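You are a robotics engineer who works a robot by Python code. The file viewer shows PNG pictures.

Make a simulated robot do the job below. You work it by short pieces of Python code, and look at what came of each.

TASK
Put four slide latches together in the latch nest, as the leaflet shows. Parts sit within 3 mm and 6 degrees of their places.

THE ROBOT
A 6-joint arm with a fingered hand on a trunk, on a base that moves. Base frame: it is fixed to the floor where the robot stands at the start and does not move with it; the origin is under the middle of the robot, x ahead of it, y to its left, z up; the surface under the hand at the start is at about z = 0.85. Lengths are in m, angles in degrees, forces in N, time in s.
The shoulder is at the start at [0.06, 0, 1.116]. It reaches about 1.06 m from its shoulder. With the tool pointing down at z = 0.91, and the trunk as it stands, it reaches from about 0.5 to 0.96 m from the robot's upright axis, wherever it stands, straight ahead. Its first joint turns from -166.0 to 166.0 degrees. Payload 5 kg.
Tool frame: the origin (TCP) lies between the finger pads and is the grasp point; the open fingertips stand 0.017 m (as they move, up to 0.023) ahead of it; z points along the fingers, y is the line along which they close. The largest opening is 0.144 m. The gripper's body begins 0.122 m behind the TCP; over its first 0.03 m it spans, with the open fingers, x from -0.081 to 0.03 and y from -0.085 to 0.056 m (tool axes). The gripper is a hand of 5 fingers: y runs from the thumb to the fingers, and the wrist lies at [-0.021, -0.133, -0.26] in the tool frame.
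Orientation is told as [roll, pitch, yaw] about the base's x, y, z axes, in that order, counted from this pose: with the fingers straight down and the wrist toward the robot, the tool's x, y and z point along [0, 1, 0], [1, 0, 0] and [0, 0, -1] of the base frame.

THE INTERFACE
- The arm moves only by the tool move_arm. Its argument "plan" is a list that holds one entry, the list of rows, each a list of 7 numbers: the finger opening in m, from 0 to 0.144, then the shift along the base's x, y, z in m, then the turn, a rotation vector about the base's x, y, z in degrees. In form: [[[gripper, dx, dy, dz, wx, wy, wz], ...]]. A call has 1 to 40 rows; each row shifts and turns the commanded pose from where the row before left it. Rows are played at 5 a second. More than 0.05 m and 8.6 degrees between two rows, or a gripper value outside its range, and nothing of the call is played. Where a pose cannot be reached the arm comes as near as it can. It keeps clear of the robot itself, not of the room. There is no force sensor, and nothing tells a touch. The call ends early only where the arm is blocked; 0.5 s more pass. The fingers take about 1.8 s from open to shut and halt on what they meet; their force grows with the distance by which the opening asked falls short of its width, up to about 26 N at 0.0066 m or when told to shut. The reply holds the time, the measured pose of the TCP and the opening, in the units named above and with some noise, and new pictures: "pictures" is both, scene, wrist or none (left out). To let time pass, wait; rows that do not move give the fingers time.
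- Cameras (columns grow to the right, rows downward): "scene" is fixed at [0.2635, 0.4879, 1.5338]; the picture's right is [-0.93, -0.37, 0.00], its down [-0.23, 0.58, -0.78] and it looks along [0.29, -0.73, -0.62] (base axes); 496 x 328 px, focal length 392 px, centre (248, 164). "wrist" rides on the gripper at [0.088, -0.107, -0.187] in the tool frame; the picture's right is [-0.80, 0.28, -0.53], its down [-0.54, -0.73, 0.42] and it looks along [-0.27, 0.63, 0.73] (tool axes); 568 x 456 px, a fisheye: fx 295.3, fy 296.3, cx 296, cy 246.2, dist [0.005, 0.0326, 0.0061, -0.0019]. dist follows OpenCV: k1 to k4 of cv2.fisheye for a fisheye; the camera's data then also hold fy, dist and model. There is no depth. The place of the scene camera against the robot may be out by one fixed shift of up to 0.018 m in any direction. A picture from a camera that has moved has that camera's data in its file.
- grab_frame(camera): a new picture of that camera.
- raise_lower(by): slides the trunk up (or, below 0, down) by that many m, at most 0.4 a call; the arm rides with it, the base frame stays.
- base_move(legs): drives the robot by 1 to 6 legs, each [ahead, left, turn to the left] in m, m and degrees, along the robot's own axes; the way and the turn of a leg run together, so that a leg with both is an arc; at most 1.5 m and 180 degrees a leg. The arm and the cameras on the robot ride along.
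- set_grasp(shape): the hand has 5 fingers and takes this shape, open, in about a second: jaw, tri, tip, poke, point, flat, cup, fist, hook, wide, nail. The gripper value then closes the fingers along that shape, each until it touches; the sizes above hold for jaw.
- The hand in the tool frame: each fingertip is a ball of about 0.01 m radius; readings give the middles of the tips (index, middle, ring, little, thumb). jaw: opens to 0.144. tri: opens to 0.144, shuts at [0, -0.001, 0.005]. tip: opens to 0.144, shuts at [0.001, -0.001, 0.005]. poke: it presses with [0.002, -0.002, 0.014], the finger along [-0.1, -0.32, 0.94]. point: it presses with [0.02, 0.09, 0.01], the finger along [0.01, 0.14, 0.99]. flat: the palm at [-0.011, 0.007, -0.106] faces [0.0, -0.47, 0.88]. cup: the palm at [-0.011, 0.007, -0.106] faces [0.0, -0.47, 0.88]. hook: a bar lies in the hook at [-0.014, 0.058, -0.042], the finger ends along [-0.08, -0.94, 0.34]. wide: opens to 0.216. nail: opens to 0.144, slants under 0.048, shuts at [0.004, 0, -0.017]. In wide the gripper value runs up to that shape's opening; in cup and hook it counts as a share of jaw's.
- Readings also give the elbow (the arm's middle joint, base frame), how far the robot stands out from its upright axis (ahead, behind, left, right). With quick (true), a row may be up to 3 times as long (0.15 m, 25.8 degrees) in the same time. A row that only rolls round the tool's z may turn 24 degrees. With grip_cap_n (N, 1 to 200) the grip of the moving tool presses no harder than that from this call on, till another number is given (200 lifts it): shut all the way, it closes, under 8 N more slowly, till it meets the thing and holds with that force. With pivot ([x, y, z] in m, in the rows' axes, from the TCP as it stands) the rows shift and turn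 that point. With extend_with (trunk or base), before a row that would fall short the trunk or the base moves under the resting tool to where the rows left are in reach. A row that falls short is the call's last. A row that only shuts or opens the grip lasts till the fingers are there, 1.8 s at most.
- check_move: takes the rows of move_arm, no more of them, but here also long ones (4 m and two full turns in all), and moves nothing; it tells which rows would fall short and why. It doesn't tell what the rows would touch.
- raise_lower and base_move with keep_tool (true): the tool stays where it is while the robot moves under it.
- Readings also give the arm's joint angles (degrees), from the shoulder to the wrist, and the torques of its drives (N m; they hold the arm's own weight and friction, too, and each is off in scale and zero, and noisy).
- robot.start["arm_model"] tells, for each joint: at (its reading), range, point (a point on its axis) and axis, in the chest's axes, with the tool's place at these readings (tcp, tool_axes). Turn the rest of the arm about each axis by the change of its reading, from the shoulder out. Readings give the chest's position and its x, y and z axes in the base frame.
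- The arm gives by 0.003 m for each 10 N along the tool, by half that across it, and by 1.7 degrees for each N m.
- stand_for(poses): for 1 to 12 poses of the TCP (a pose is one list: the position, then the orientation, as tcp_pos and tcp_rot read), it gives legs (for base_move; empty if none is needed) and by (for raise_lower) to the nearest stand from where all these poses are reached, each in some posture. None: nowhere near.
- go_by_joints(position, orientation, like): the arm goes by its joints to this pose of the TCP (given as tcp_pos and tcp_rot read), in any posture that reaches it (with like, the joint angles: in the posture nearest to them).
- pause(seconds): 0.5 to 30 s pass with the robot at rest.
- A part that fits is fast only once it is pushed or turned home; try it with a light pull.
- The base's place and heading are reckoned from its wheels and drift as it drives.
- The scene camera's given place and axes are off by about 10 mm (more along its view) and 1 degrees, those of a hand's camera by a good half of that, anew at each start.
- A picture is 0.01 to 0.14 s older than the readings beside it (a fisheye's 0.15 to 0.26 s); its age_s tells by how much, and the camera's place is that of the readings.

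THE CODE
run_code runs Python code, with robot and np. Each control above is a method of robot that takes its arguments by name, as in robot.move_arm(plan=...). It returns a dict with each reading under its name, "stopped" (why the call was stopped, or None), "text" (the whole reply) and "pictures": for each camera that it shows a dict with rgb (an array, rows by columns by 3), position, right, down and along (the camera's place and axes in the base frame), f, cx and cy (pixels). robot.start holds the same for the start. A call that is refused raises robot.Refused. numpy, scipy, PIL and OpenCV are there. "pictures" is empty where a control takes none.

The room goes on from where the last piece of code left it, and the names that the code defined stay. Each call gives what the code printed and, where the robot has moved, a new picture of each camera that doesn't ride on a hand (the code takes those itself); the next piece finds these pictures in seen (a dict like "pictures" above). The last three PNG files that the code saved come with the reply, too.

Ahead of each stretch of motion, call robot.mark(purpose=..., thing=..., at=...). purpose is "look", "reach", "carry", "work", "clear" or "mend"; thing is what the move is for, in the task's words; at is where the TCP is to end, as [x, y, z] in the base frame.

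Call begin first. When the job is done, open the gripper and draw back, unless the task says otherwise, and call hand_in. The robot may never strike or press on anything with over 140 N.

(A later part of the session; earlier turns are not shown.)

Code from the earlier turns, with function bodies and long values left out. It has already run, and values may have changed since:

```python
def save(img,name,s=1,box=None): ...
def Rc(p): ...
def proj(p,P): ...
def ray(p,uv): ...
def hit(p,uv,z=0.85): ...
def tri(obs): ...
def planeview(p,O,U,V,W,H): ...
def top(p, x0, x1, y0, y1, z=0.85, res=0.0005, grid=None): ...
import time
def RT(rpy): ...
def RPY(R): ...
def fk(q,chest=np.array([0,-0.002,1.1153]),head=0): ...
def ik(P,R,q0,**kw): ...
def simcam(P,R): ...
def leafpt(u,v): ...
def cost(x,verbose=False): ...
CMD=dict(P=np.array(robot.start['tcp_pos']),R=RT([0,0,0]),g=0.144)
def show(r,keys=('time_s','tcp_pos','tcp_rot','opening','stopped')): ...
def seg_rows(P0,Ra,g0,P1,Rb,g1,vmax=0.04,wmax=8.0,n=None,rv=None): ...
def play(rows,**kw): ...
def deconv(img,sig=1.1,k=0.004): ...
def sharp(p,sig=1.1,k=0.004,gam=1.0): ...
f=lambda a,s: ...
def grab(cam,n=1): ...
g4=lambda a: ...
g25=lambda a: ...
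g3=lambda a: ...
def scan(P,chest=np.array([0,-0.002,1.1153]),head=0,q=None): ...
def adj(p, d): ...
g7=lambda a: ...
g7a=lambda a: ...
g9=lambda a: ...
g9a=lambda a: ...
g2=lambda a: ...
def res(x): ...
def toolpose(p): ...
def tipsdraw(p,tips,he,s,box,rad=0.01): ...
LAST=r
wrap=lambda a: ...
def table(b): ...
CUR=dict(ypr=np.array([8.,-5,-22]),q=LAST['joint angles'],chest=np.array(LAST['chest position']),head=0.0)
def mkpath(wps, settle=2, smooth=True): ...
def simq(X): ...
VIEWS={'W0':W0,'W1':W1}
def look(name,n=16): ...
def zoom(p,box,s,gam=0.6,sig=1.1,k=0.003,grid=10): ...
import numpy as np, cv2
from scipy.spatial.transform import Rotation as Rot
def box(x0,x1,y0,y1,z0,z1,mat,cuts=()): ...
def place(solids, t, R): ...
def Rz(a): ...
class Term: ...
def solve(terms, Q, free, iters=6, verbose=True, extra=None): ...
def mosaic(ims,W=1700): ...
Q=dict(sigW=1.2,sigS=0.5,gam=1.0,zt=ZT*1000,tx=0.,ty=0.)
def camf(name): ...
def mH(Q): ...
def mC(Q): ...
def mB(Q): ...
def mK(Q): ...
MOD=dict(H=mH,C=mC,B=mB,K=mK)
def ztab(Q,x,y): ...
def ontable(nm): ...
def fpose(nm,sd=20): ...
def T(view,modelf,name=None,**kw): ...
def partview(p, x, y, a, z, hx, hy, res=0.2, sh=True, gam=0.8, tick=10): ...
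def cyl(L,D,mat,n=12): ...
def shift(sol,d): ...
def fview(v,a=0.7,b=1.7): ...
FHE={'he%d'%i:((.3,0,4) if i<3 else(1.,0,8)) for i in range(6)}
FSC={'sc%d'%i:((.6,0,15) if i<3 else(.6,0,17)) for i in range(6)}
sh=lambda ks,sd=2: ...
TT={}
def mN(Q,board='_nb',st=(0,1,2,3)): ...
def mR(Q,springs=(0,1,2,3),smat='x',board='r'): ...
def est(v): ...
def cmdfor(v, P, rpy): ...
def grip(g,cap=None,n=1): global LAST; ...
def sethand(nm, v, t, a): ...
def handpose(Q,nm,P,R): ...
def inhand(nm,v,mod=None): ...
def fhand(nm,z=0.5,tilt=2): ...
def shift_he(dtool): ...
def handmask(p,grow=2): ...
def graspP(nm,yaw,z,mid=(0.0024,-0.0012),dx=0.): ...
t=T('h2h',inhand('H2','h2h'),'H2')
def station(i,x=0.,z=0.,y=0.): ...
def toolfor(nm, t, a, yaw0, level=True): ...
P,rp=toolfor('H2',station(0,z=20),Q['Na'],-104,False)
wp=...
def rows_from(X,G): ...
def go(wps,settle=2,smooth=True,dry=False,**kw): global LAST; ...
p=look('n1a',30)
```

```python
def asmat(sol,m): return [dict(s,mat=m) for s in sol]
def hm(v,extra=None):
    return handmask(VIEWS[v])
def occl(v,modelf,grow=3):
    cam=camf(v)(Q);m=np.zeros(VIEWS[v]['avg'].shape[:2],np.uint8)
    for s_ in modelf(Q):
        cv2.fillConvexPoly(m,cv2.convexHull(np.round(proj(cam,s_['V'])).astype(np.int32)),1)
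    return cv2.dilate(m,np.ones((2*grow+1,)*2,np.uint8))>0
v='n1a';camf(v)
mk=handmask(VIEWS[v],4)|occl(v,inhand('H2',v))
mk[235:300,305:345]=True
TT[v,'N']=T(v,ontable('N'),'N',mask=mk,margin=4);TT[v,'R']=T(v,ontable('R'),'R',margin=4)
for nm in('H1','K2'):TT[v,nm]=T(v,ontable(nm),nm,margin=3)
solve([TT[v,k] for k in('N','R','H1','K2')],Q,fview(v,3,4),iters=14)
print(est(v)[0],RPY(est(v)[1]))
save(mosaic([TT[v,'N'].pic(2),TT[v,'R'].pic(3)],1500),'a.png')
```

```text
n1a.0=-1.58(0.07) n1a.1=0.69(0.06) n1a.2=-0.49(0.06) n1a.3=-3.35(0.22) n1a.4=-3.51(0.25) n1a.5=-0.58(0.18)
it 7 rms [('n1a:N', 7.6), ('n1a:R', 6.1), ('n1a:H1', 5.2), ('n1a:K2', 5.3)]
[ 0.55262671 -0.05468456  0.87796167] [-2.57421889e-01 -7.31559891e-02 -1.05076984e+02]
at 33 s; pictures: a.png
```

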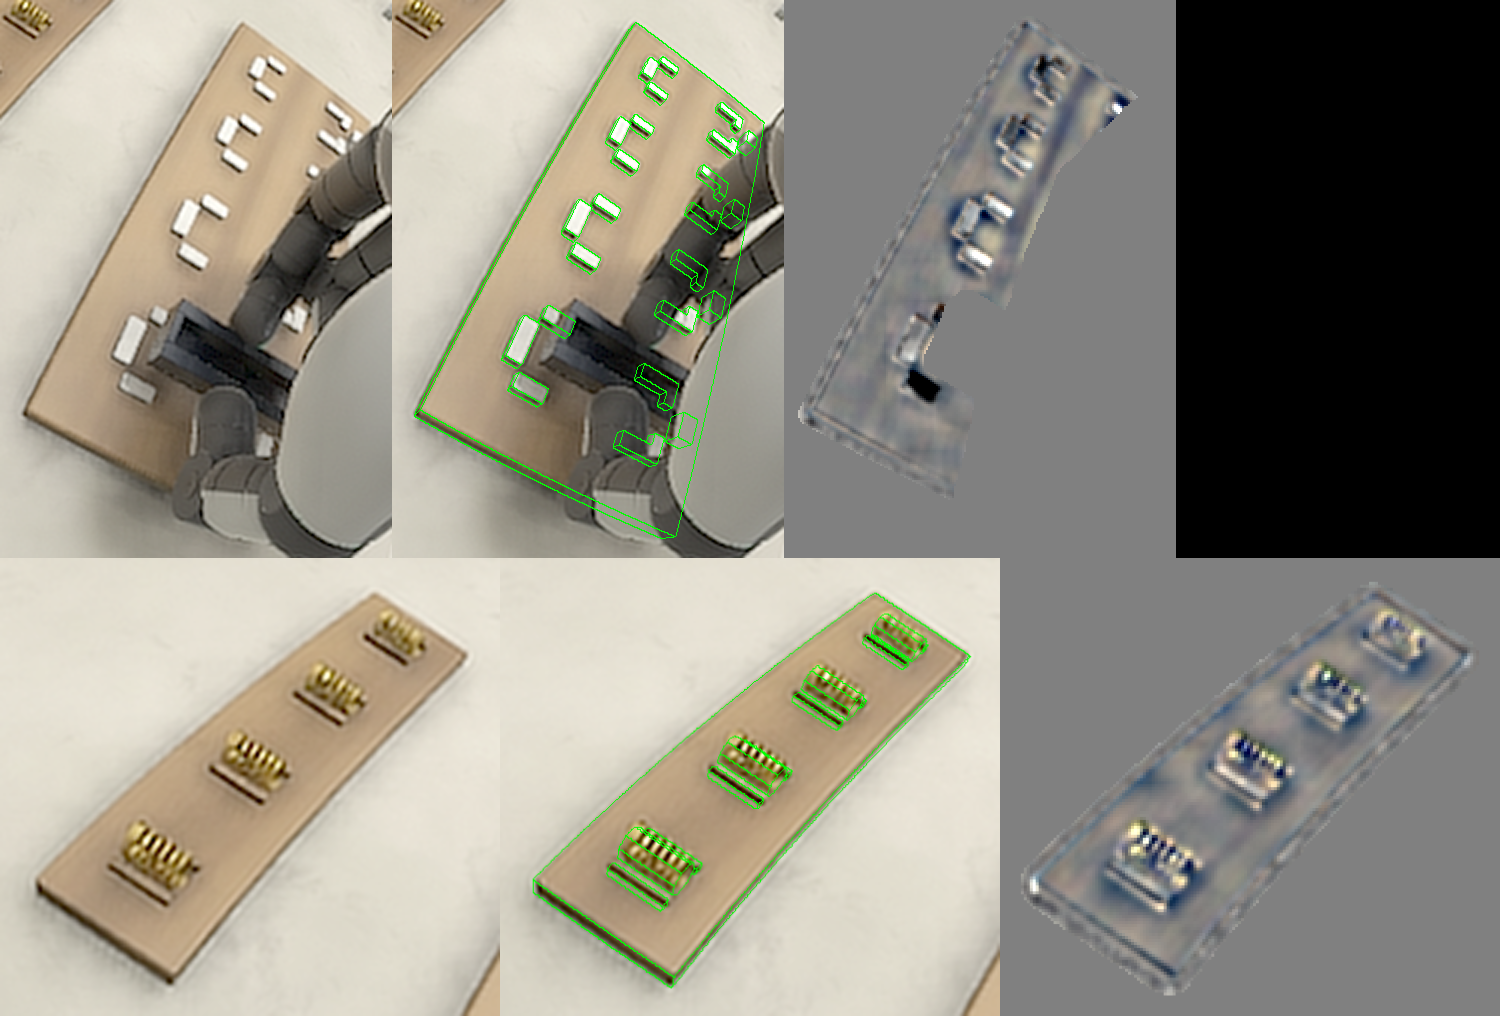

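```python
def mN(Q,board='_nb',st=(0,1,2,3)):
    T_,H,A,B,t=[Q[k] for k in('nT','nH','nA','nB','nt')];s0=Q['ns0']
    o=[box(-Q['nW']/2,Q['nW']/2,-Q['nL']/2,Q['nL']/2,0,T_,board)]
    for i in st:
        y=(i-1.5)*Q['nP']
        o+=[box(-A-Q['nbt'],-A,y-Q['nbw'],y+Q['nbw'],T_,T_+H,'wa%d'%i),box(Q['nS'],Q['nS']+Q['nSt'],y-Q['nSw'],y+Q['nSw'],T_,T_+Q['nH2'],'wn%d'%i)]
        for sg in(1,-1):
            a,b=sorted([y+sg*B,y+sg*(B+t)]);c,d=sorted([y+sg*Q['nf'],y+sg*(B+t)])
            o+=[box(-Q['ns1'],-s0,a,b,T_,T_+H,'wb%d%d'%(i,sg)),box(Q['ns2'],A,a,b,T_,T_+H,'wc%d%d'%(i,sg)),box(A,A+Q['nft'],c,d,T_,T_+H,'wc%d%d'%(i,sg))]
    return o
Q.update(ns1=32.6,ns2=18.,nft=5.,H5x=699.9,H5y=-0.6,H5a=-90.8)
for v in('W0','S0','h2a','h2b'):
    TT.pop((v,'H2'));TT[v,'H5']=T(v,ontable('H5'),'H5',margin=4)
for v in('h2f',):
    for nm in('H2','C1','K3'):TT[v,nm]=T(v,ontable(nm),nm,margin=4)
for v in('h2h','n1a'):TT[v,'H2h']=T(v,inhand('H2',v),'H2h',margin=3)
TT['n1a','H2h'].bgstep=4
F2={}
for nm in('H1','H2','H5','H3','C1','C2','K3','K2','N','R'):F2.update(fpose(nm))
F2.update(sh('hL hW hH hC hB hF cL cW cH cS0 cS1 cSW kL kW kH nT nH nH2 nA nB nt nS nSt nSw nbw nbt ns0 ns1 ns2 nft nf rT rH rG nL nW rL rW sD sL'));F2.update(fhand('H2',1,3))
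F2.update(FHE);F2.update(FSC);F2['he2']=(.3,0,8);Q['zt']=850.;Q['nP']=70.;Q['rP']=50.
for v in('W0','W1','h2a','h2b','h2f','n1a'):F2.update(fview(v,0.9,2))
t0=time.time();solve(list(TT.values()),Q,F2,iters=6);print(time.time()-t0)
save(mosaic([TT['h2h','H2h'].pic(5),TT['n1a','H2h'].pic(5)],1500),'a.png')
```

```text
H1x=688.13(0.10) H1y=-428.93(0.09) H1a=-30.38(0.12) H2x=701.60(0.19) H2y=-1.16(0.19) H2a=-90.48(0.40) H5x=699.98(0.08) H5y=-0.60(0.10) H5a=-90.82(0.11) H3x=658.45(0.23) H3y=-701.64(0.24) H3a=-113.43(0.18) C1x=584.64(0.08) C1y=97.04(0.07) C1a=-41.08(0.07) C2x=869.54(0.15) C2y=-18.17(0.12) C2a=-132.86(0.20) K3x=823.25(0.14) K3y=110.57(0.09) K3a=26.96(0.26) K2x=423.93(0.16) K2y=-508.07(0.17) K2a=29.77(0.73) Nx=529.84(0.06) Ny=-158.49(0.06) Na=165.62(0.02) Rx=684.67(0.07) Ry=-198.43(0.07) Ra=165.53(0.03) hL=63.26(0.09) hW=25.30(0.07) hH=11.48(0.10) hC=13.91(0.14) hB=2.87(0.15) hF=2.19(0.19) cL=69.39(0.10) cW=31.35(0.07) cH=10.23(0.09) cS0=-5.38(0.08) cS1=13.25(0.07) cSW=7.74(0.06) kL=23.05(0.12) kW=16.80(0.07) kH=9.38(0.11) nT=11.02(0.08) nH=5.14(0.07) nH2=9.47(0.18) nA=32.69(0.06) nB=13.57(0.04) nt=6.31(0.06) nS=41.36(0.17) nSt=8.05(0.25) nSw=6.06(0.14) nbw=9.87(0.03) nbt=7.25(0.05) ns0=18.77(0.07) ns1=32.46(0.06) ns2=18.70(0.14) nft=6.18(0.21) nf=7.76(0.16) rT=6.66(0.08) rH=1.71(0.12) rG=6.77(0.07) nL=298.64(0.11) nW=118.75(0.09) rL=199.15(0.10) rW=49.85(0.07) sD=10.10(0.08) sL=20.15(0.15) H2hx=-1.50(0.37) H2hy=3.52(0.34) H2hz=4.77(0.36) H2ha=-89.44(0.25) H2hr=-0.15(0.71) H2hp=0.83(0.36) he0=2.97(0.31) he1=2.44(0.29) he2=-4.16(0.29) he3=4.85(0.69) he4=1.16(0.70) he5=-5.97(0.76) sc0=-15.18(0.35) sc1=12.12(0.36) sc2=-7.37(0.28) sc3=13.68(0.35) sc4=-3.39(0.35) sc5=2.81(0.26) W0.0=0.77(0.32) W0.1=0.32(0.31) W0.2=-0.97(0.30) W0.3=-0.70(0.70) W0.4=-0.26(0.71) W0.5=0.17(0.77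) W1.0=0.39(0.36) W1.1=-0.35(0.33) W1.2=-1.17(0.31) W1.3=1.13(0.82) W1.4=-0.01(0.84) W1.5=-0.06(0.86) h2a.0=-0.28(0.32) h2a.1=-0.68(0.31) h2a.2=1.28(0.30) h2a.3=0.34(0.75) h2a.4=0.48(0.75) h2a.5=-0.14(0.78) h2b.0=1.06(0.33) h2b.1=-0.62(0.30) h2b.2=0.84(0.30) h2b.3=-1.48(0.76) h2b.4=1.16(0.79) h2b.5=-0.39(0.83) h2f.0=-0.29(0.33) h2f.1=0.09(0.30) h2f.2=-0.14(0.30) h2f.3=3.41(0.76) h2f.4=0.72(0.81) h2f.5=0.62(0.84) n1a.0=-0.91(0.32) n1a.1=0.22(0.30) n1a.2=-0.78(0.30) n1a.3=-3.20(0.71) n1a.4=-2.74(0.73) n1a.5=-1.00(0.78)
it 6 rms [('W0:N', 7.6), ('S0:N', 6.6), ('h2a:N', 4.6), ('W0:R', 4.8), ('W1:R', 5.7), ('h2a:R', 5.0), ('S0:R', 5.4), ('W0:H1', 3.6), ('W1:H1', 3.3), ('S0:H1', 4.4), ('W1:H3', 5.9), ('S0:H3', 4.8), ('W0:C1', 3.9), ('h2a:C1', 2.3), ('S0:C1', 3.9), ('W0:C2', 6.8), ('h2a:C2', 7.0), ('S0:C2', 5.4), ('W0:K3', 3.2), ('h2a:K3', 3.4), ('S0:K3', 4.6), ('W0:K2', 4.1), ('S0:K2', 5.7), ('h2b:C1', 2.1), ('h2b:K3', 3.2), ('n1a:N', 4.6), ('n1a:R', 5.9), ('n1a:H1', 4.1), ('n1a:K2', 4.6), ('W0:H5', 3.0), ('S0:H5', 3.6), ('h2a:H5', 2.0), ('h2b:H5', 1.8), ('h2f:H2', 2.7), ('h2f:C1', 2.2), ('h2f:K3', 3.6), ('h2h:H2h', 1.5), ('n1a:H2h', 4.7)]
199.98368120193481
at 33 s; pictures: a.png
```

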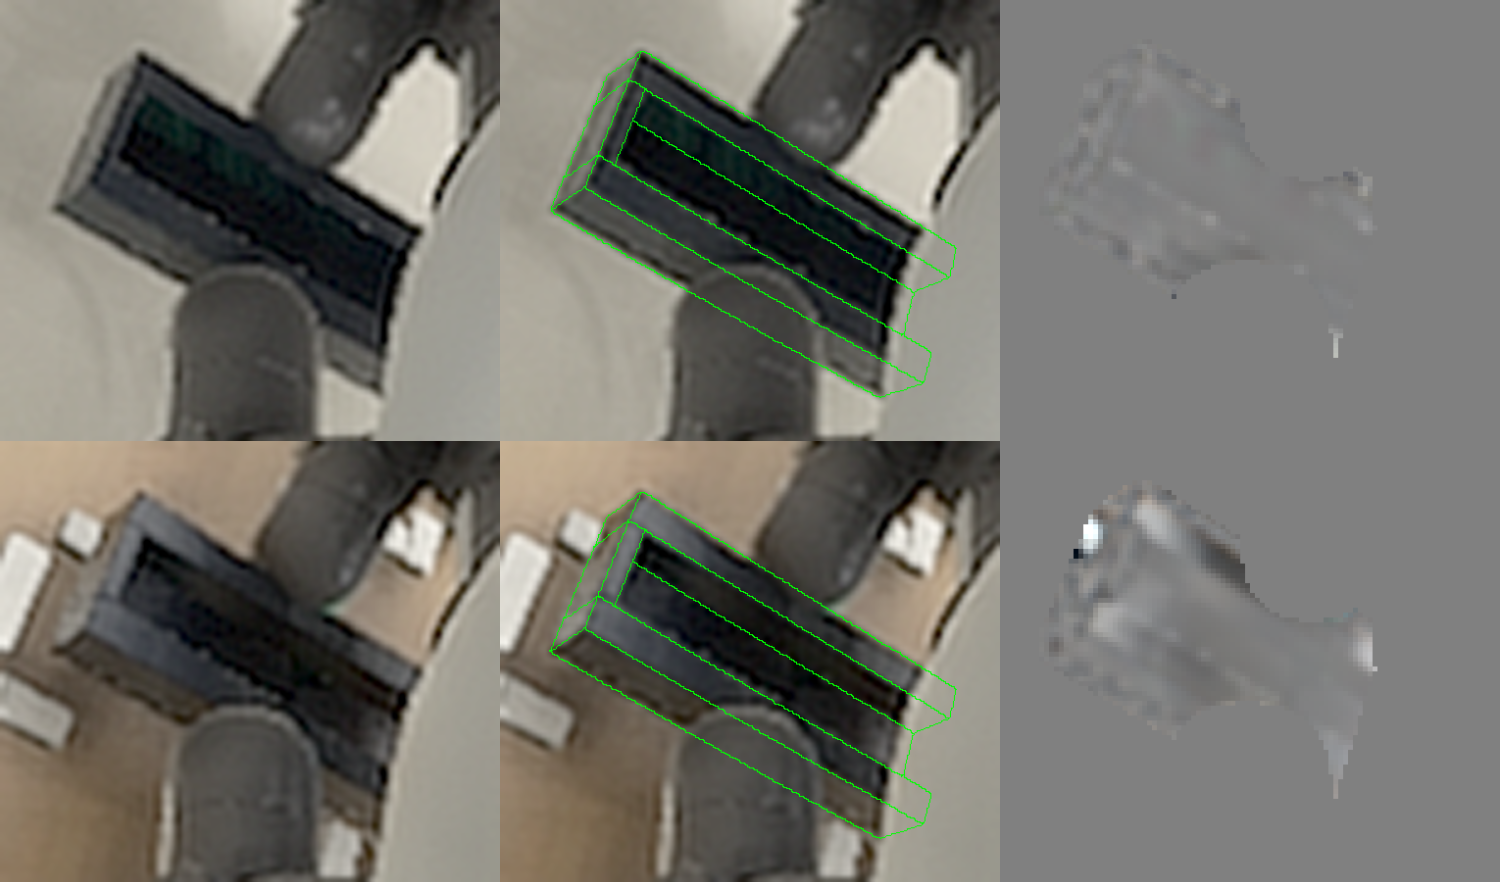

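```python
def held_in_station(nm,v,i):
    t,R=handpose(Q,nm,*est(v));d=Rz(Q['Na']).T@(t-station(i))*1e3;e=Rot.from_matrix(Rz(Q['Na']).T@R).as_euler('xyz',degrees=True)
    print('part in station',i+1,'xyz',np.round(d,2),'rpy',np.round(e,2));return d,e
held_in_station('H2','n1a',0)
P,rp=toolfor('H2',station(0,z=7.5),Q['Na'],-104,False);P,rp=cmdfor('n1a',P,rp);print(P,rp)
go([(P,rp,None,0.005)],settle=3)
def nestfit(v,extra_mask=None,others=(),iters=10,prior=(1.5,3),verbose=True):
    camf(v);mk=handmask(VIEWS[v],4);mk[235:300,305:345]=True
    if extra_mask is not None: mk=mk|extra_mask
    ts=[T(v,ontable('N'),'N',mask=mk,margin=4)]+[T(v,ontable(n_),n_,mask=mk,margin=4) for n_ in others]
    solve(ts,Q,fview(v,*prior),iters=iters,verbose=verbose);print('est',np.round(est(v)[0],4),np.round(RPY(est(v)[1]),2));return ts
v='n1b';p=look(v,24);camf(v)
ts=nestfit(v,occl(v,inhand('H2',v)),['R'])
held_in_station('H2',v,0)
t=T(v,inhand('H2',v),'H2',margin=2,bgstep=4);t.lin(Q,[],{},False)
save(mosaic([t.pic(5)],1500),'a.png');save(zoom(p,(215,235,345,365),8,0.7),'b.png')
```

```text
part in station 1 xyz [ 0.21 -2.4  22.35] rpy [-0.1   0.62 -0.14]
[ 0.55217122 -0.05930123  0.86090439] [ 2.12999222e-01  4.91012934e-02 -1.05062393e+02]
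t 34.8 cmd [ 0.5522 -0.0593  0.8609] tcp [0.552, -0.0572, 0.8617] [0.4, 0.0, -105.0] open 0.0219 tips [0.0043, 0.0193, -0.0162] [0.003, -0.0233, -0.018] tq [-0.97, -28.33, -0.6, -14.09, -1.25, 1.29, -0.45] None
n1b tool by camera [ 0.5525 -0.0557  0.8621] [ 3.3000e-01  2.0000e-02 -1.0517e+02]
n1b.0=1.01(0.08) n1b.1=0.19(0.07) n1b.2=-0.04(0.06) n1b.3=-4.67(0.26) n1b.4=-1.00(0.27) n1b.5=-0.58(0.20)
it 10 rms [('n1b:N', 4.5), ('n1b:R', 6.0)]
est [ 0.5517 -0.0566  0.863 ] [   0.39   -0.23 -105.07]
part in station 1 xyz [ 0.6  -0.64  6.79] rpy [ 0.09  1.22 -0.13]
at 35 s; pictures: scene, a.png, b.png
```

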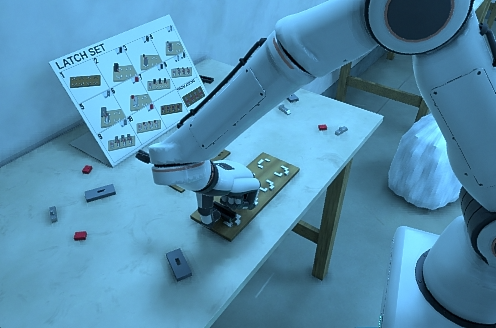

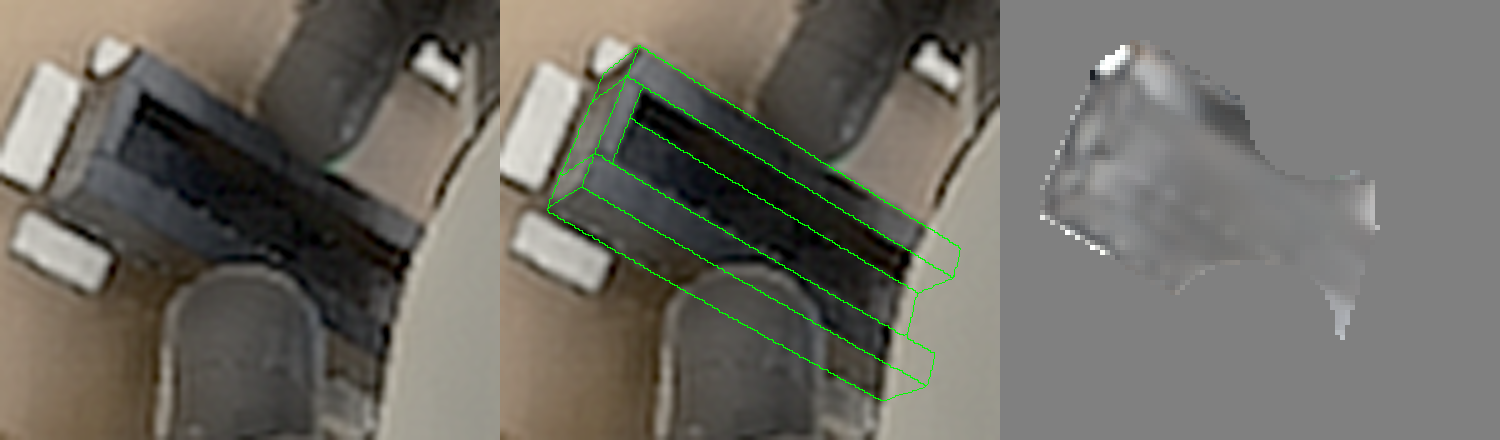

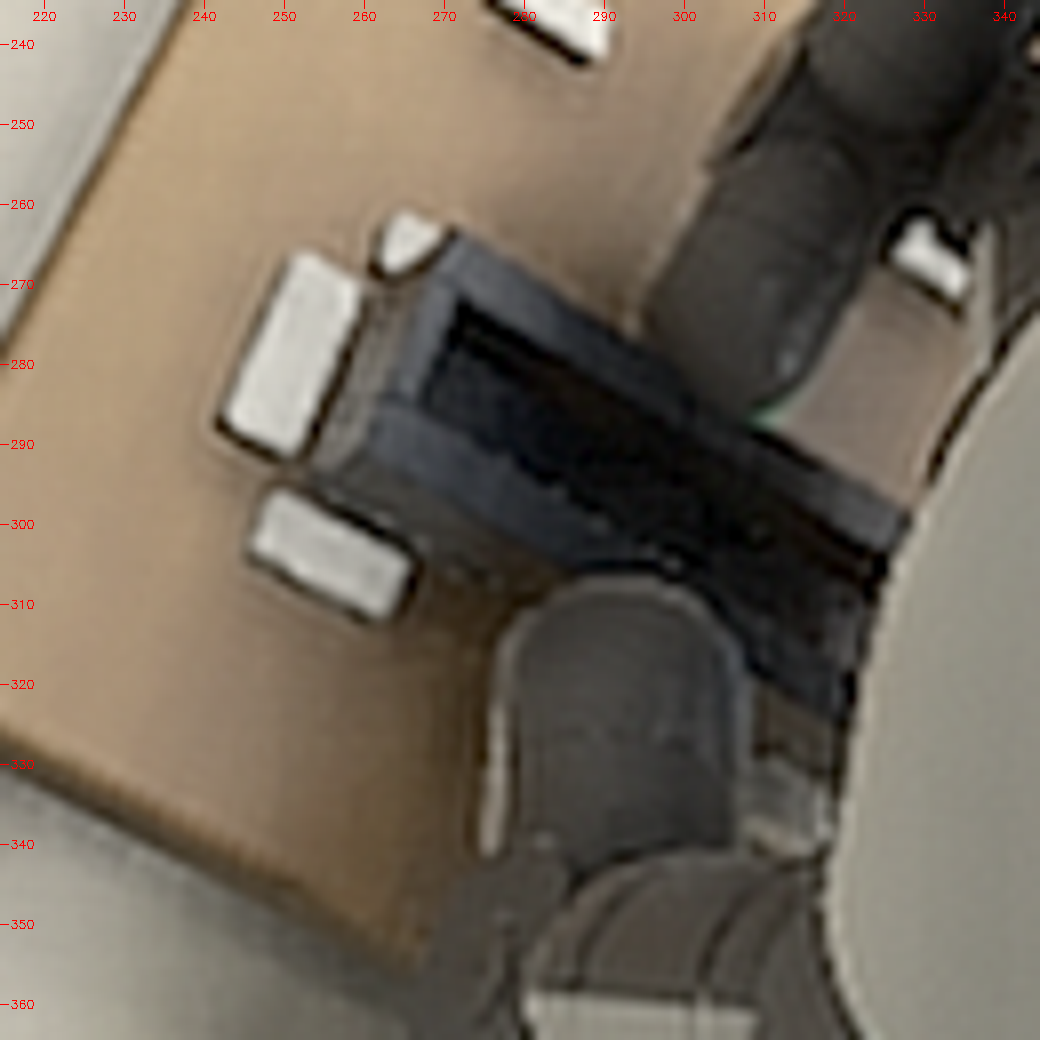

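```python
P,rp=toolfor('H2',station(0,z=-0.5),Q['Na'],-104,False);rp[:2]=RPY(est('n1b')[1])[:2]*0.5;P,rp=cmdfor('n1b',P,rp);print(P,rp)
go([(P+[0,0,0.006],rp,None,0.003),(P,rp,None,0.003)],settle=2)
v='n1c';p=look(v,24);camf(v)
ts=nestfit(v,occl(v,inhand('H2',v)),['R'])
held_in_station('H2',v,0)
t=T(v,inhand('H2',v),'H2',margin=2,bgstep=4);t.lin(Q,[],{},False)
save(mosaic([t.pic(5)],1500),'a.png');save(zoom(p,(215,235,345,365),8,0.7),'b.png')
```

```text
[ 0.55257048 -0.06005148  0.85363059] [ 1.85043296e-02  1.63815627e-01 -1.04926912e+02]
t 36.3 cmd [ 0.5526 -0.0601  0.8536] tcp [0.5529, -0.0581, 0.8553] [0.2, 0.3, -105.1] open 0.0223 tips [0.0043, 0.0193, -0.0162] [0.003, -0.0233, -0.018] tq [-0.84, -27.05, -1.02, -13.34, -1.21, 1.12, -0.49] None
n1c tool by camera [ 0.5527 -0.0573  0.8567] [ 2.0000e-02  2.9000e-01 -1.0514e+02]
n1c.0=-0.25(0.07) n1c.1=0.37(0.06) n1c.2=0.37(0.06) n1c.3=-3.32(0.23) n1c.4=-1.86(0.27) n1c.5=-0.60(0.20)
it 10 rms [('n1c:N', 4.5), ('n1c:R', 6.0)]
est [ 0.5525 -0.0579  0.8566] [ 2.0000e-02  7.0000e-02 -1.0511e+02]
part in station 1 xyz [-0.51  0.5   0.33] rpy [-0.22  0.85 -0.18]
at 36 s; pictures: scene, a.png, b.png
```

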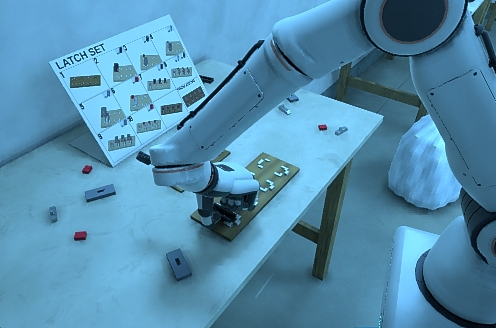

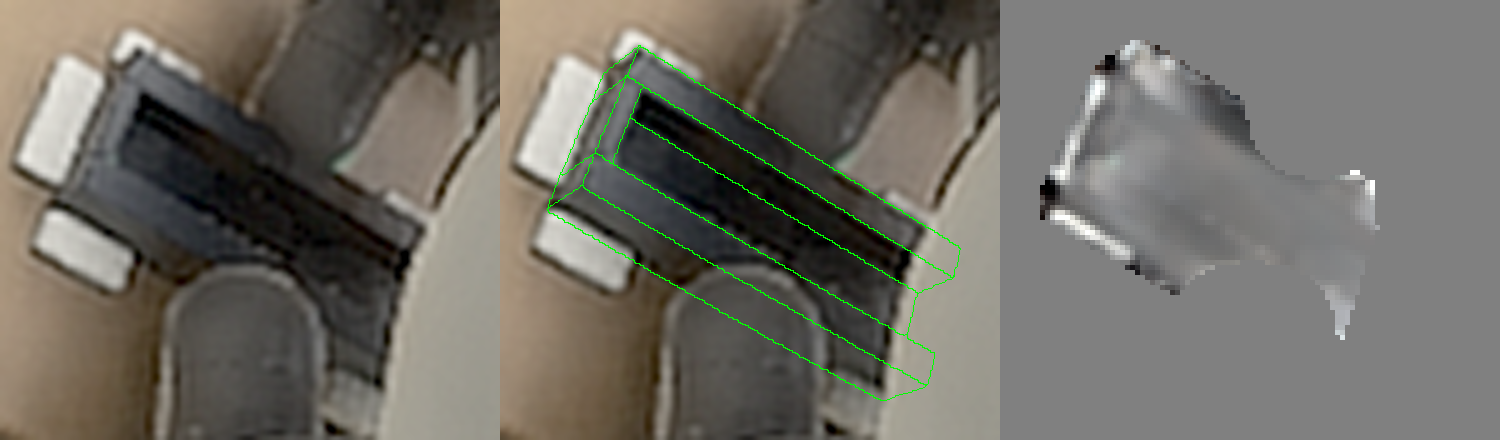

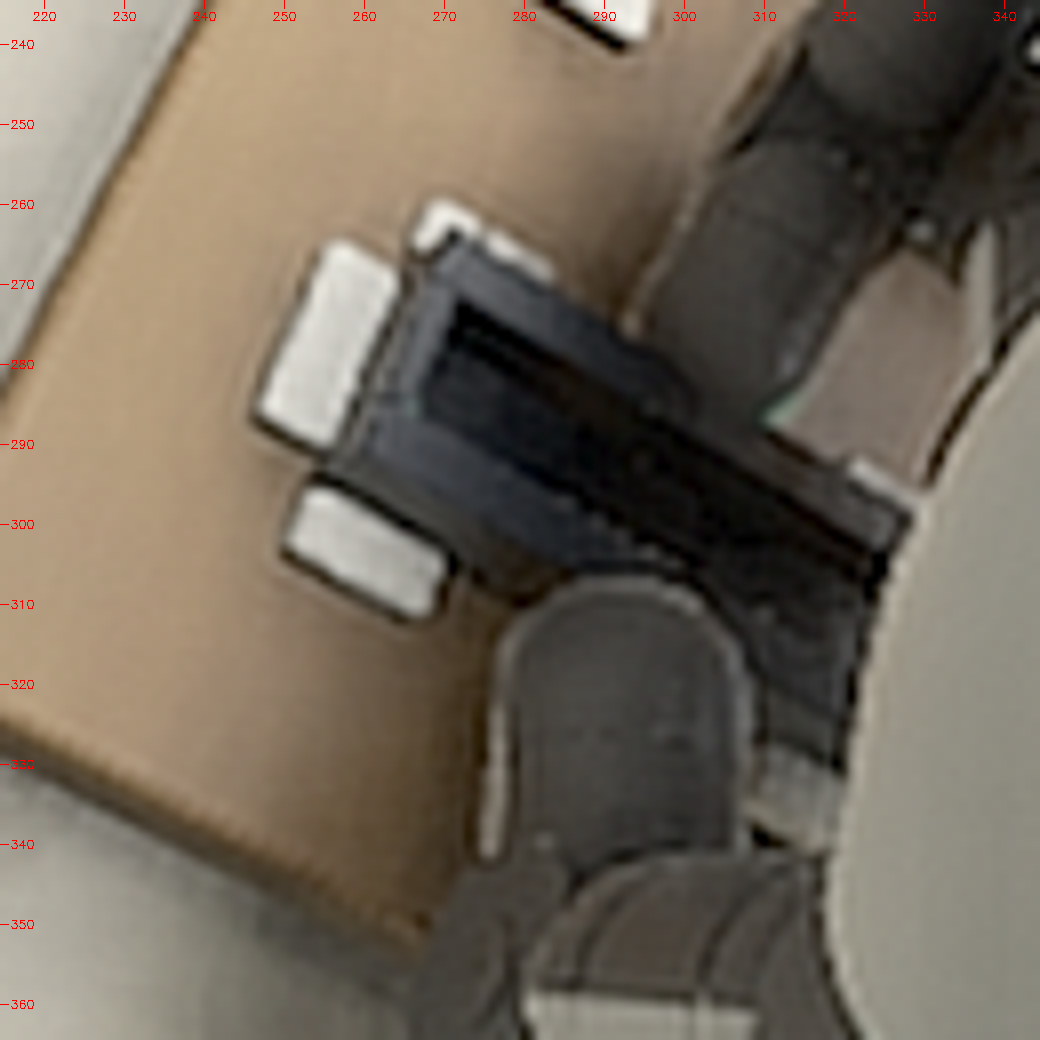

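```python
robot.mark(purpose='clear',thing='housing',at=[float(v) for v in CMD['P']+[0,0,0.03]])
grip(0.034,None,1)
def rackpt(i):
    t=np.array([Q['Rx'],Q['Ry'],0])+Rz(Q['Ra'])@np.array([0,(i-1.5)*Q['rP'],0]);return t[:2]
for i in range(4):Q['S%dx'%(i+1)],Q['S%dy'%(i+1)]=rackpt(i);Q['S%da'%(i+1)]=Q['Ra']
yaw=Q['Ra']+90-360;P=graspP('S1',yaw,0.875,mid=(0.0035,-0.0015))
go([(CMD['P']+[0,0,0.012],CUR['ypr'],None,0.006),(CMD['P']+[0,0,0.03],CUR['ypr'],None,0.018)],settle=3)
v='n1d';p=look(v,24)
save(zoom(p,(200,245,345,385),7,0.7),'a.png')
ts={}
for nm,vs in dict(B1=['W0','W1','S0','n1a'],B2=['W0','S0','n1a'],B3=['W0','S0'],B4=['W0','h2a','S0']).items():
    for v in vs: ts[v,nm]=T(v,ontable(nm),nm,margin=3,w=0.6 if v=='S0' else 1)
    solve([t for k,t in ts.items() if k[1]==nm],Q,fpose(nm),iters=12)
F={}
for nm in('B1','B2','B3','B4'):F.update(fpose(nm))
F.update(sh('bL bW bH bP bPW bPH bC',3));solve(list(ts.values()),Q,F,iters=15);TT.update(ts)
save(mosaic([t.pic(4) for t in ts.values()],1500),'b.png')
```

```text
t 37.8 tcp [0.553, -0.0576, 0.8551] [0.2, 0.3, -105.0] open 0.0349 tips [0.003, 0.0255, -0.0175] [0.0022, -0.0304, -0.0181] tq [-0.94, -27.18, -0.75, -13.05, -1.38, 1.43, -0.49]
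t 39.5 cmd [ 0.5526 -0.0601  0.8836] tcp [0.5534, -0.0589, 0.8853] [0.0, 0.4, -105.1] open 0.0338 tips [0.0027, 0.0275, -0.0167] [0.0031, -0.0288, -0.0181] tq [-1.68, -26.89, -0.72, -15.1, -1.46, 1.24, -0.46] None
n1d tool by camera [ 0.553  -0.0582  0.8853] [ 8.0000e-02  4.2000e-01 -1.0506e+02]
B1x=668.04(0.25) B1y=-488.83(0.27) B1a=172.12(0.86)
it 12 rms [('W0:B1', 11.6), ('W1:B1', 2.6), ('S0:B1', 8.3), ('n1a:B1', 12.1)]
B2x=563.41(0.29) B2y=-560.25(0.32) B2a=144.99(0.81)
it 12 rms [('W0:B2', 8.4), ('S0:B2', 8.4), ('n1a:B2', 11.3)]
B3x=367.73(0.15) B3y=-510.46(0.19) B3a=-117.48(0.46)
it 5 rms [('W0:B3', 6.0), ('S0:B3', 6.1)]
B4x=925.39(0.29) B4y=80.58(0.23) B4a=-44.06(0.62)
it 12 rms [('W0:B4', 6.1), ('h2a:B4', 5.5), ('S0:B4', 5.4)]
B1x=666.70(0.24) B1y=-488.68(0.20) B1a=172.02(0.61) B2x=563.29(0.25) B2y=-560.56(0.31) B2a=146.34(0.77) B3x=366.77(0.19) B3y=-512.48(0.24) B3a=-117.62(0.52) B4x=925.74(0.26) B4y=79.28(0.19) B4a=-42.93(0.56) bL=47.35(0.27) bW=12.28(0.23) bH=11.04(0.23) bP=-7.64(0.28) bPW=7.32(0.33) bPH=10.39(0.55) bC=6.19(0.34)
it 15 rms [('W0:B1', 6.4), ('W1:B1', 2.5), ('S0:B1', 9.7), ('n1a:B1', 12.0), ('W0:B2', 7.8), ('S0:B2', 5.7), ('n1a:B2', 12.8), ('W0:B3', 5.6), ('S0:B3', 4.9), ('W0:B4', 5.2), ('h2a:B4', 3.6), ('S0:B4', 5.0)]
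at 40 s; pictures: scene, a.png, b.png
```

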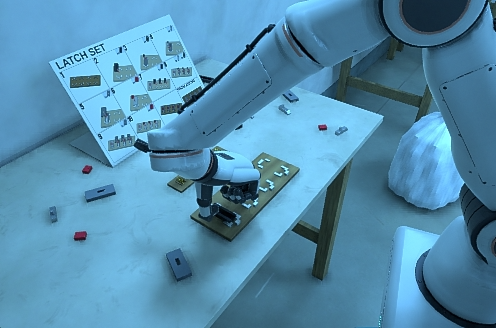

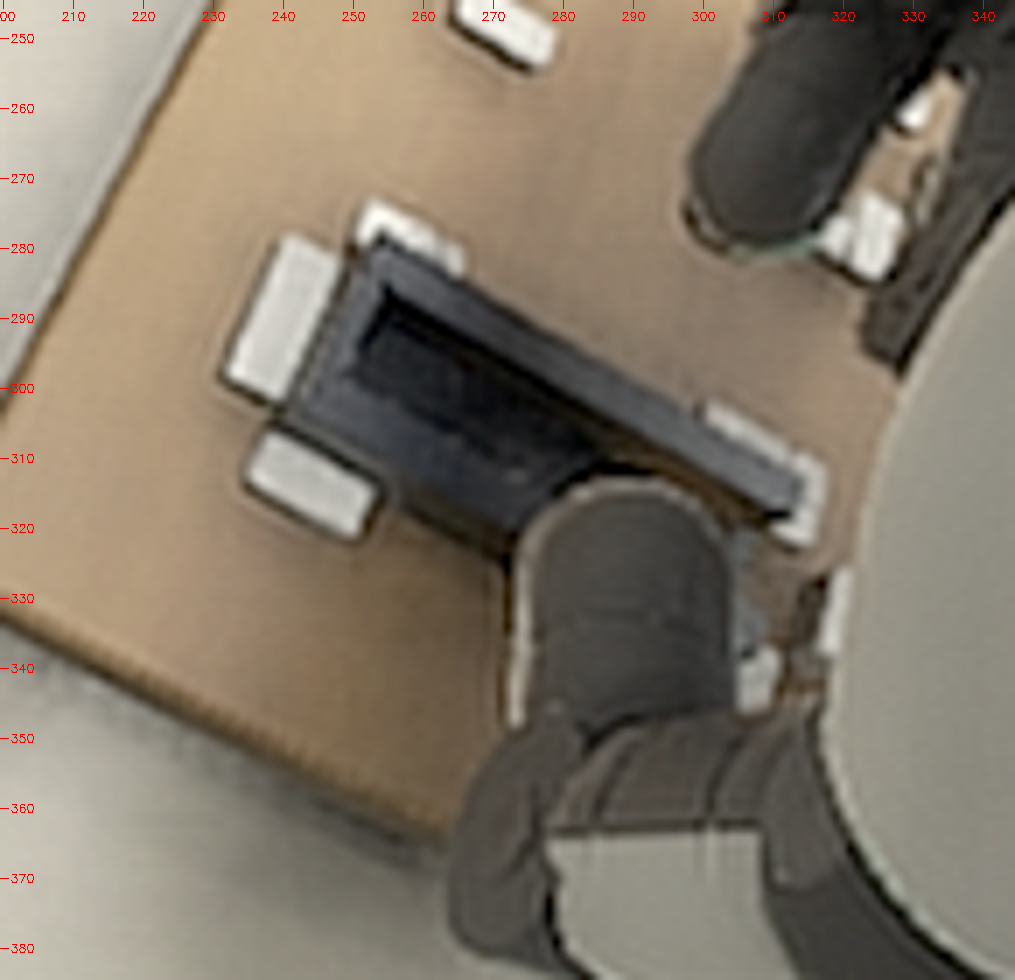

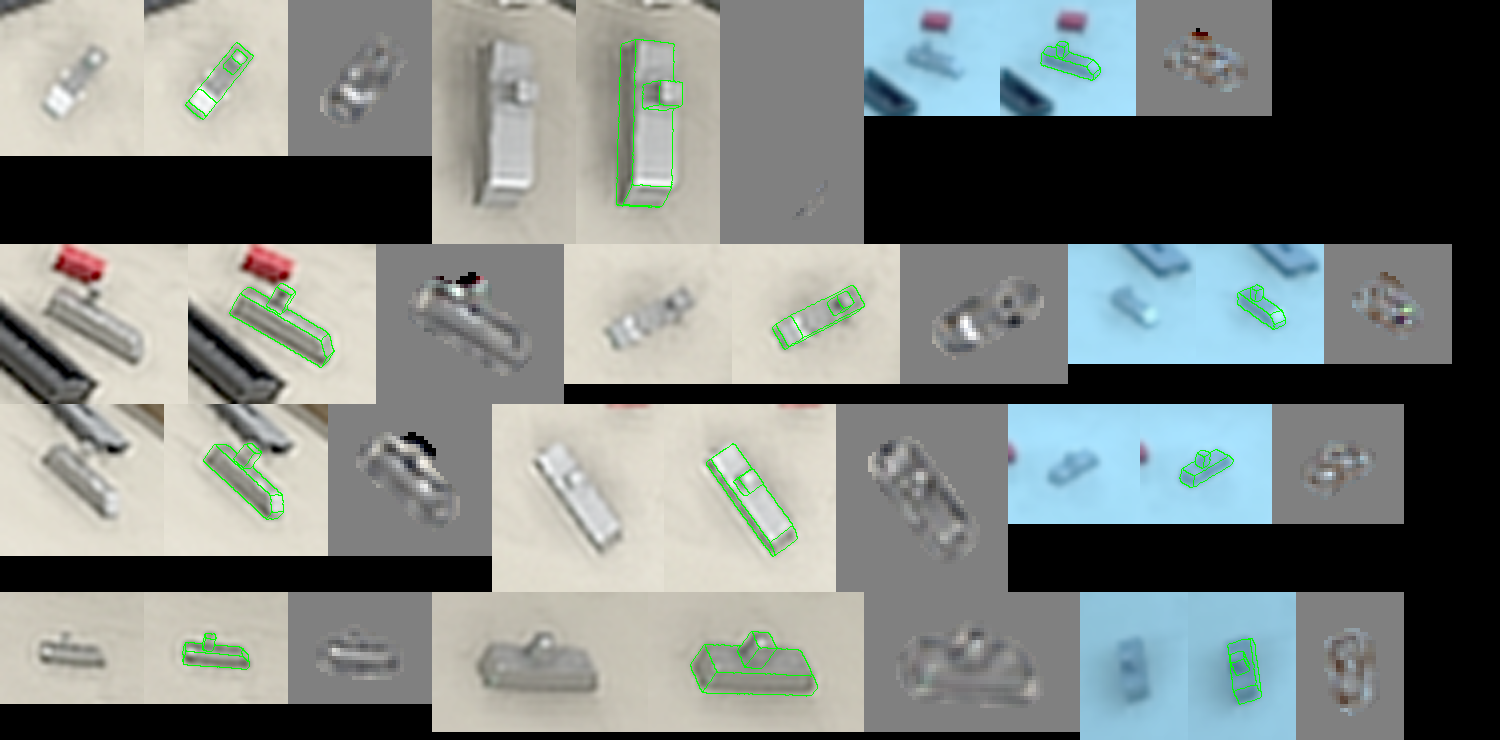

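```python
VIEWS['W1']['read']=dict(shape='tip',fingertips=[[0.0001,0.0403,0.0061],0,0,0,[0.0003,-0.0417,0.0038]])
def instation(nm,i,mod=None):
    def f(Q):
        t=np.array([Q['Nx'],Q['Ny'],0])+Rz(Q['Na'])@np.array([Q[nm+'x'],(i-1.5)*Q['nP']+Q[nm+'y'],0]);t[2]=ztab(Q,t[0],t[1])+Q['nT']+Q[nm+'z']
        return place((mod or MOD[nm[0]])(Q),t*1e-3,Rz(Q['Na']+Q[nm+'a'])@Rot.from_euler('xy',[Q[nm+'r'],Q[nm+'p']],degrees=True).as_matrix())
    return f
def initst(nm,x=0.,z=0.):
    for k,v in zip('xyzarp',(x,0.,z,0.,0.,0.)):Q[nm+k]=v
SEAT={}
def nestall(Q): 
    o=ontable('N')(Q)
    for nm,i in SEAT.items(): o=o+[dict(s,mat=s['mat']+str(i)) for s in instation(nm,i)(Q)]
    return o
initst('Hs1');SEAT['Hs1']=0
v='n1d';camf(v);mk=handmask(VIEWS[v],3);mk[235:300,318:345]=True
ts=[T(v,nestall,'N',mask=mk,margin=4),T(v,ontable('R'),'R',margin=4)]
solve(ts,Q,{**fview(v,1.5,3),**fpose('Hs1',1),**sh('hL hH hC hB hF nS',.5)},iters=10)
robot.mark(purpose='reach',thing='spring',at=[float(P[0]),float(P[1]),0.854])
go([(P+[-0.02,0.008,0.006],(0,0,yaw),0.018,0.035),(P+[0,0,-0.003],(0,0,yaw),None,0.015)],settle=3)
v='s1a';p=look(v,24);camf(v)
ts=[T(v,ontable('R'),'R',margin=4)];solve(ts,Q,fview(v,1.5,3),iters=10);print(est(v)[0],RPY(est(v)[1]))
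save(zoom(p,(220,225,345,365),7,0.8),'a.png');save(mosaic([ts[0].pic(3)],1500),'b.png')
```

```text
n1d.0=0.19(0.08) n1d.1=0.39(0.07) n1d.2=-0.43(0.06) n1d.3=-2.50(0.23) n1d.4=-4.36(0.27) n1d.5=0.27(0.19) Hs1x=-0.15(0.21) Hs1y=-0.01(0.18) Hs1a=-0.18(0.17) hL=63.34(0.32) hH=12.04(0.29) hC=14.46(0.31) hB=2.99(0.21) hF=2.22(0.49) nS=41.36(0.50)
it 8 rms [('n1d:N', 4.7), ('n1d:R', 5.9)]
t 41.8 cmd [ 0.6996 -0.1264  0.872 ] tcp [0.6985, -0.1237, 0.8722] [0.0, -0.1, -104.7] open 0.0183 tips [0.0035, 0.019, -0.0164] [0.0032, -0.02, -0.0176] tq [-1.4, -36.1, -0.84, -16.67, -1.94, 0.57, -0.43] None
s1a tool by camera [ 0.6999 -0.1235  0.8726] [ 1.900e-01  1.000e-02 -1.046e+02]
s1a.0=0.55(0.25) s1a.1=-1.34(0.25) s1a.2=-1.76(0.23) s1a.3=0.86(0.82) s1a.4=-4.46(0.85) s1a.5=0.06(0.74)
it 10 rms [('s1a:R', 4.8)]
[ 0.69969705 -0.12358211  0.87523077] [-1.52752529e-02 -8.47155584e-02 -1.04728169e+02]
at 42 s; pictures: scene, a.png, b.png
```

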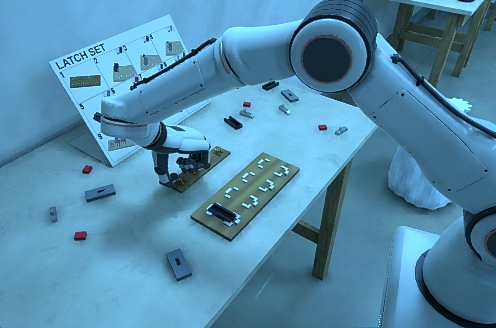

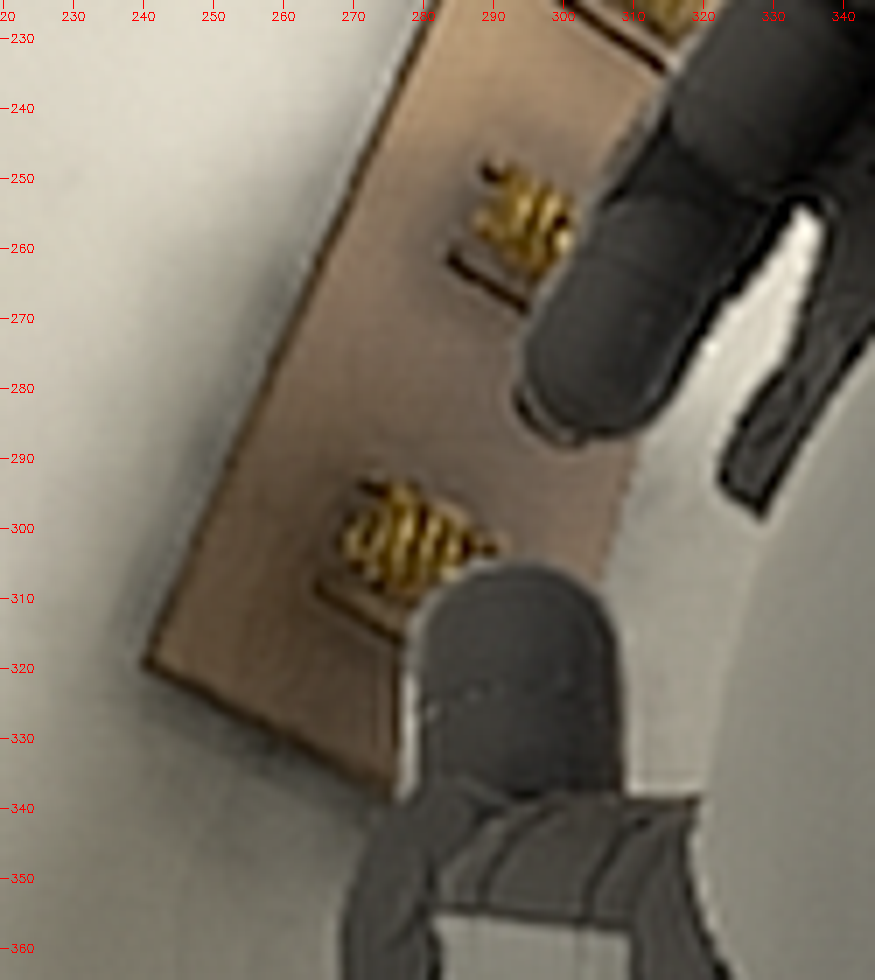

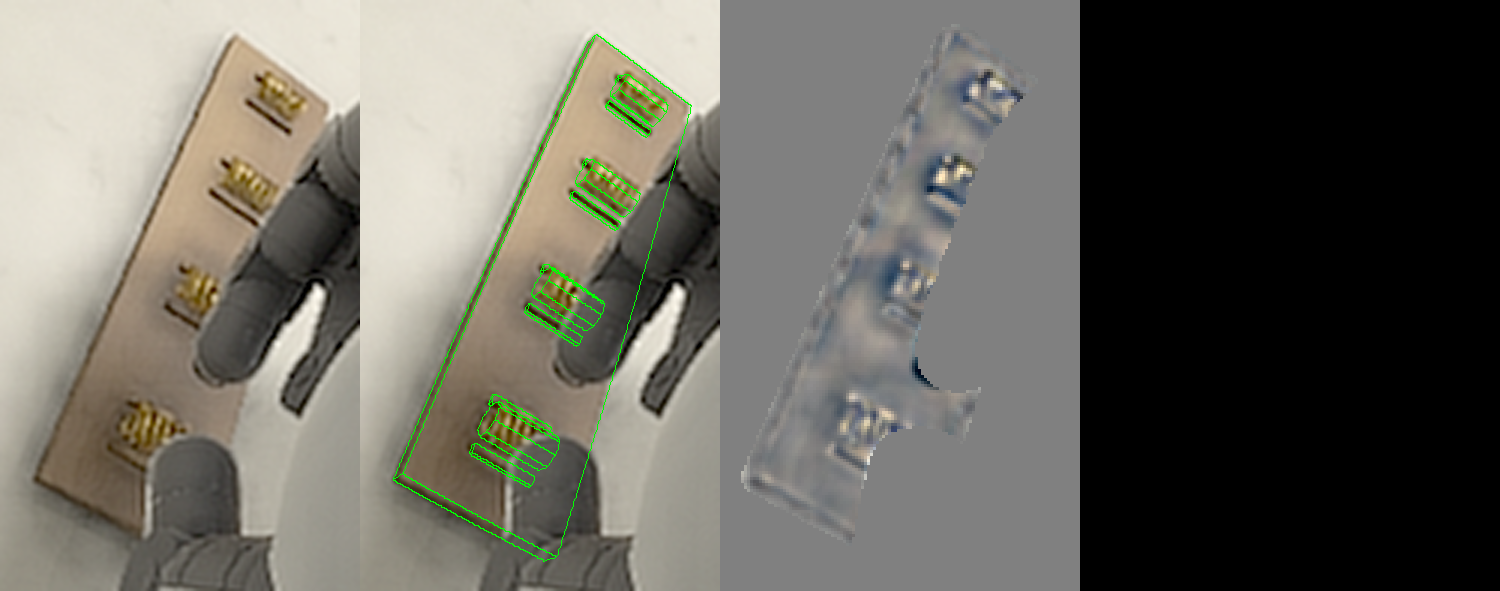

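```python
P,rp=cmdfor('s1a',graspP('S1',yaw,0.8552,mid=(0.0035,-0.0008)),[0,0,yaw]);print(P,rp)
go([(P+[0,0,0.009],rp,None,0.006),(P,rp,None,0.004)],settle=2)
v='s1b';p=look(v,24);camf(v)
ts=[T(v,ontable('R'),'R',margin=4),T(v,nestall,'N',margin=4)];solve(ts,Q,fview(v,1.5,3),iters=10);print(est(v)[0],RPY(est(v)[1]))
save(zoom(p,(240,235,345,355),8,0.8),'a.png')
```

```text
[ 0.6997659  -0.12851556  0.85196923] [ 1.52752529e-02  8.47155584e-02 -1.04214751e+02]
t 43.8 cmd [ 0.6998 -0.1285  0.852 ] tcp [0.6999, -0.1269, 0.8553] [0.0, -0.4, -104.1] open 0.0183 tips [0.0035, 0.019, -0.0164] [0.0032, -0.02, -0.0176] tq [-1.2, -34.69, 0.14, -14.94, -1.43, 0.83, -0.53] None
s1b tool by camera [ 0.7004 -0.1258  0.8559] [   0.25   -0.4  -104.08]
s1b.0=0.22(0.13) s1b.1=-0.09(0.17) s1b.2=0.37(0.09) s1b.3=0.10(0.52) s1b.4=-3.85(0.43) s1b.5=1.33(0.27)
it 5 rms [('s1b:R', 4.3), ('s1b:N', 9.2)]
[ 0.69928724 -0.1261852   0.85625171] [ 4.15259192e-02 -4.93129444e-01 -1.04118722e+02]
at 44 s; pictures: scene, a.png
```

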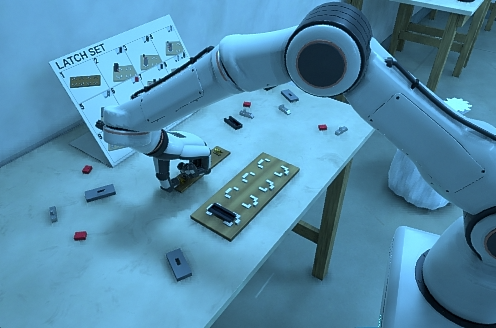

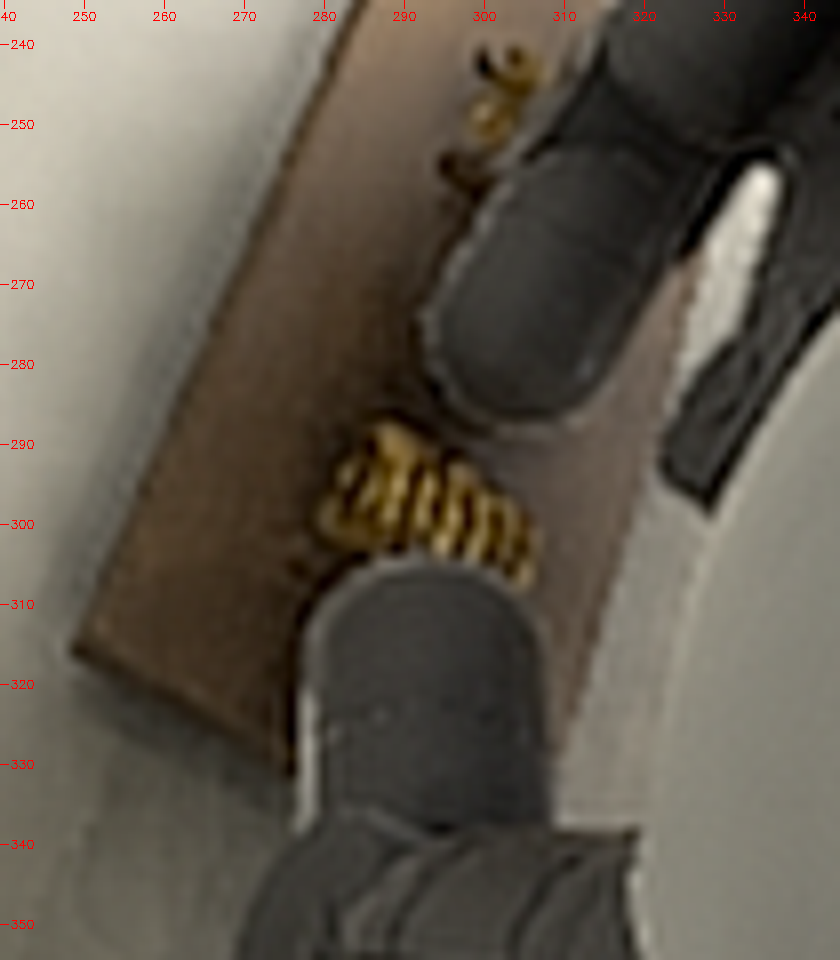

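```python
grip(0.0,5,1)
robot.mark(purpose='carry',thing='spring',at=[0.57,-0.062,0.868])
go([(CMD['P']+[0,0,0.016],CUR['ypr'],None,0.008),(CMD['P']+[0,0,0.032],CUR['ypr'],None,0.008)],settle=2)
v='s1c';p=look(v,24);camf(v)
save(zoom(p,(240,235,345,355),8,0.8),'a.png')
```

```text
t 45.0 tcp [0.6997, -0.1267, 0.8537] [0.0, -0.1, -104.0] open 0.0082 tips [0.0049, 0.0144, -0.0161] [0.0029, -0.0153, -0.0192] tq [-2.82, -35.56, -0.93, -16.04, -1.12, 0.42, -0.49]
t 46.9 cmd [ 0.6998 -0.1285  0.884 ] tcp [0.7007, -0.1272, 0.8857] [0.0, -0.1, -104.0] open 0.0058 tips [0.0053, 0.0119, -0.0161] [0.003, -0.0155, -0.0183] tq [-1.37, -35.9, -0.34, -16.77, -1.87, 0.43, -0.46] None
s1c tool by camera [ 0.7005 -0.1256  0.8863] [ 4.0000e-02 -1.3000e-01 -1.0408e+02]
at 47 s; pictures: scene, a.png
```

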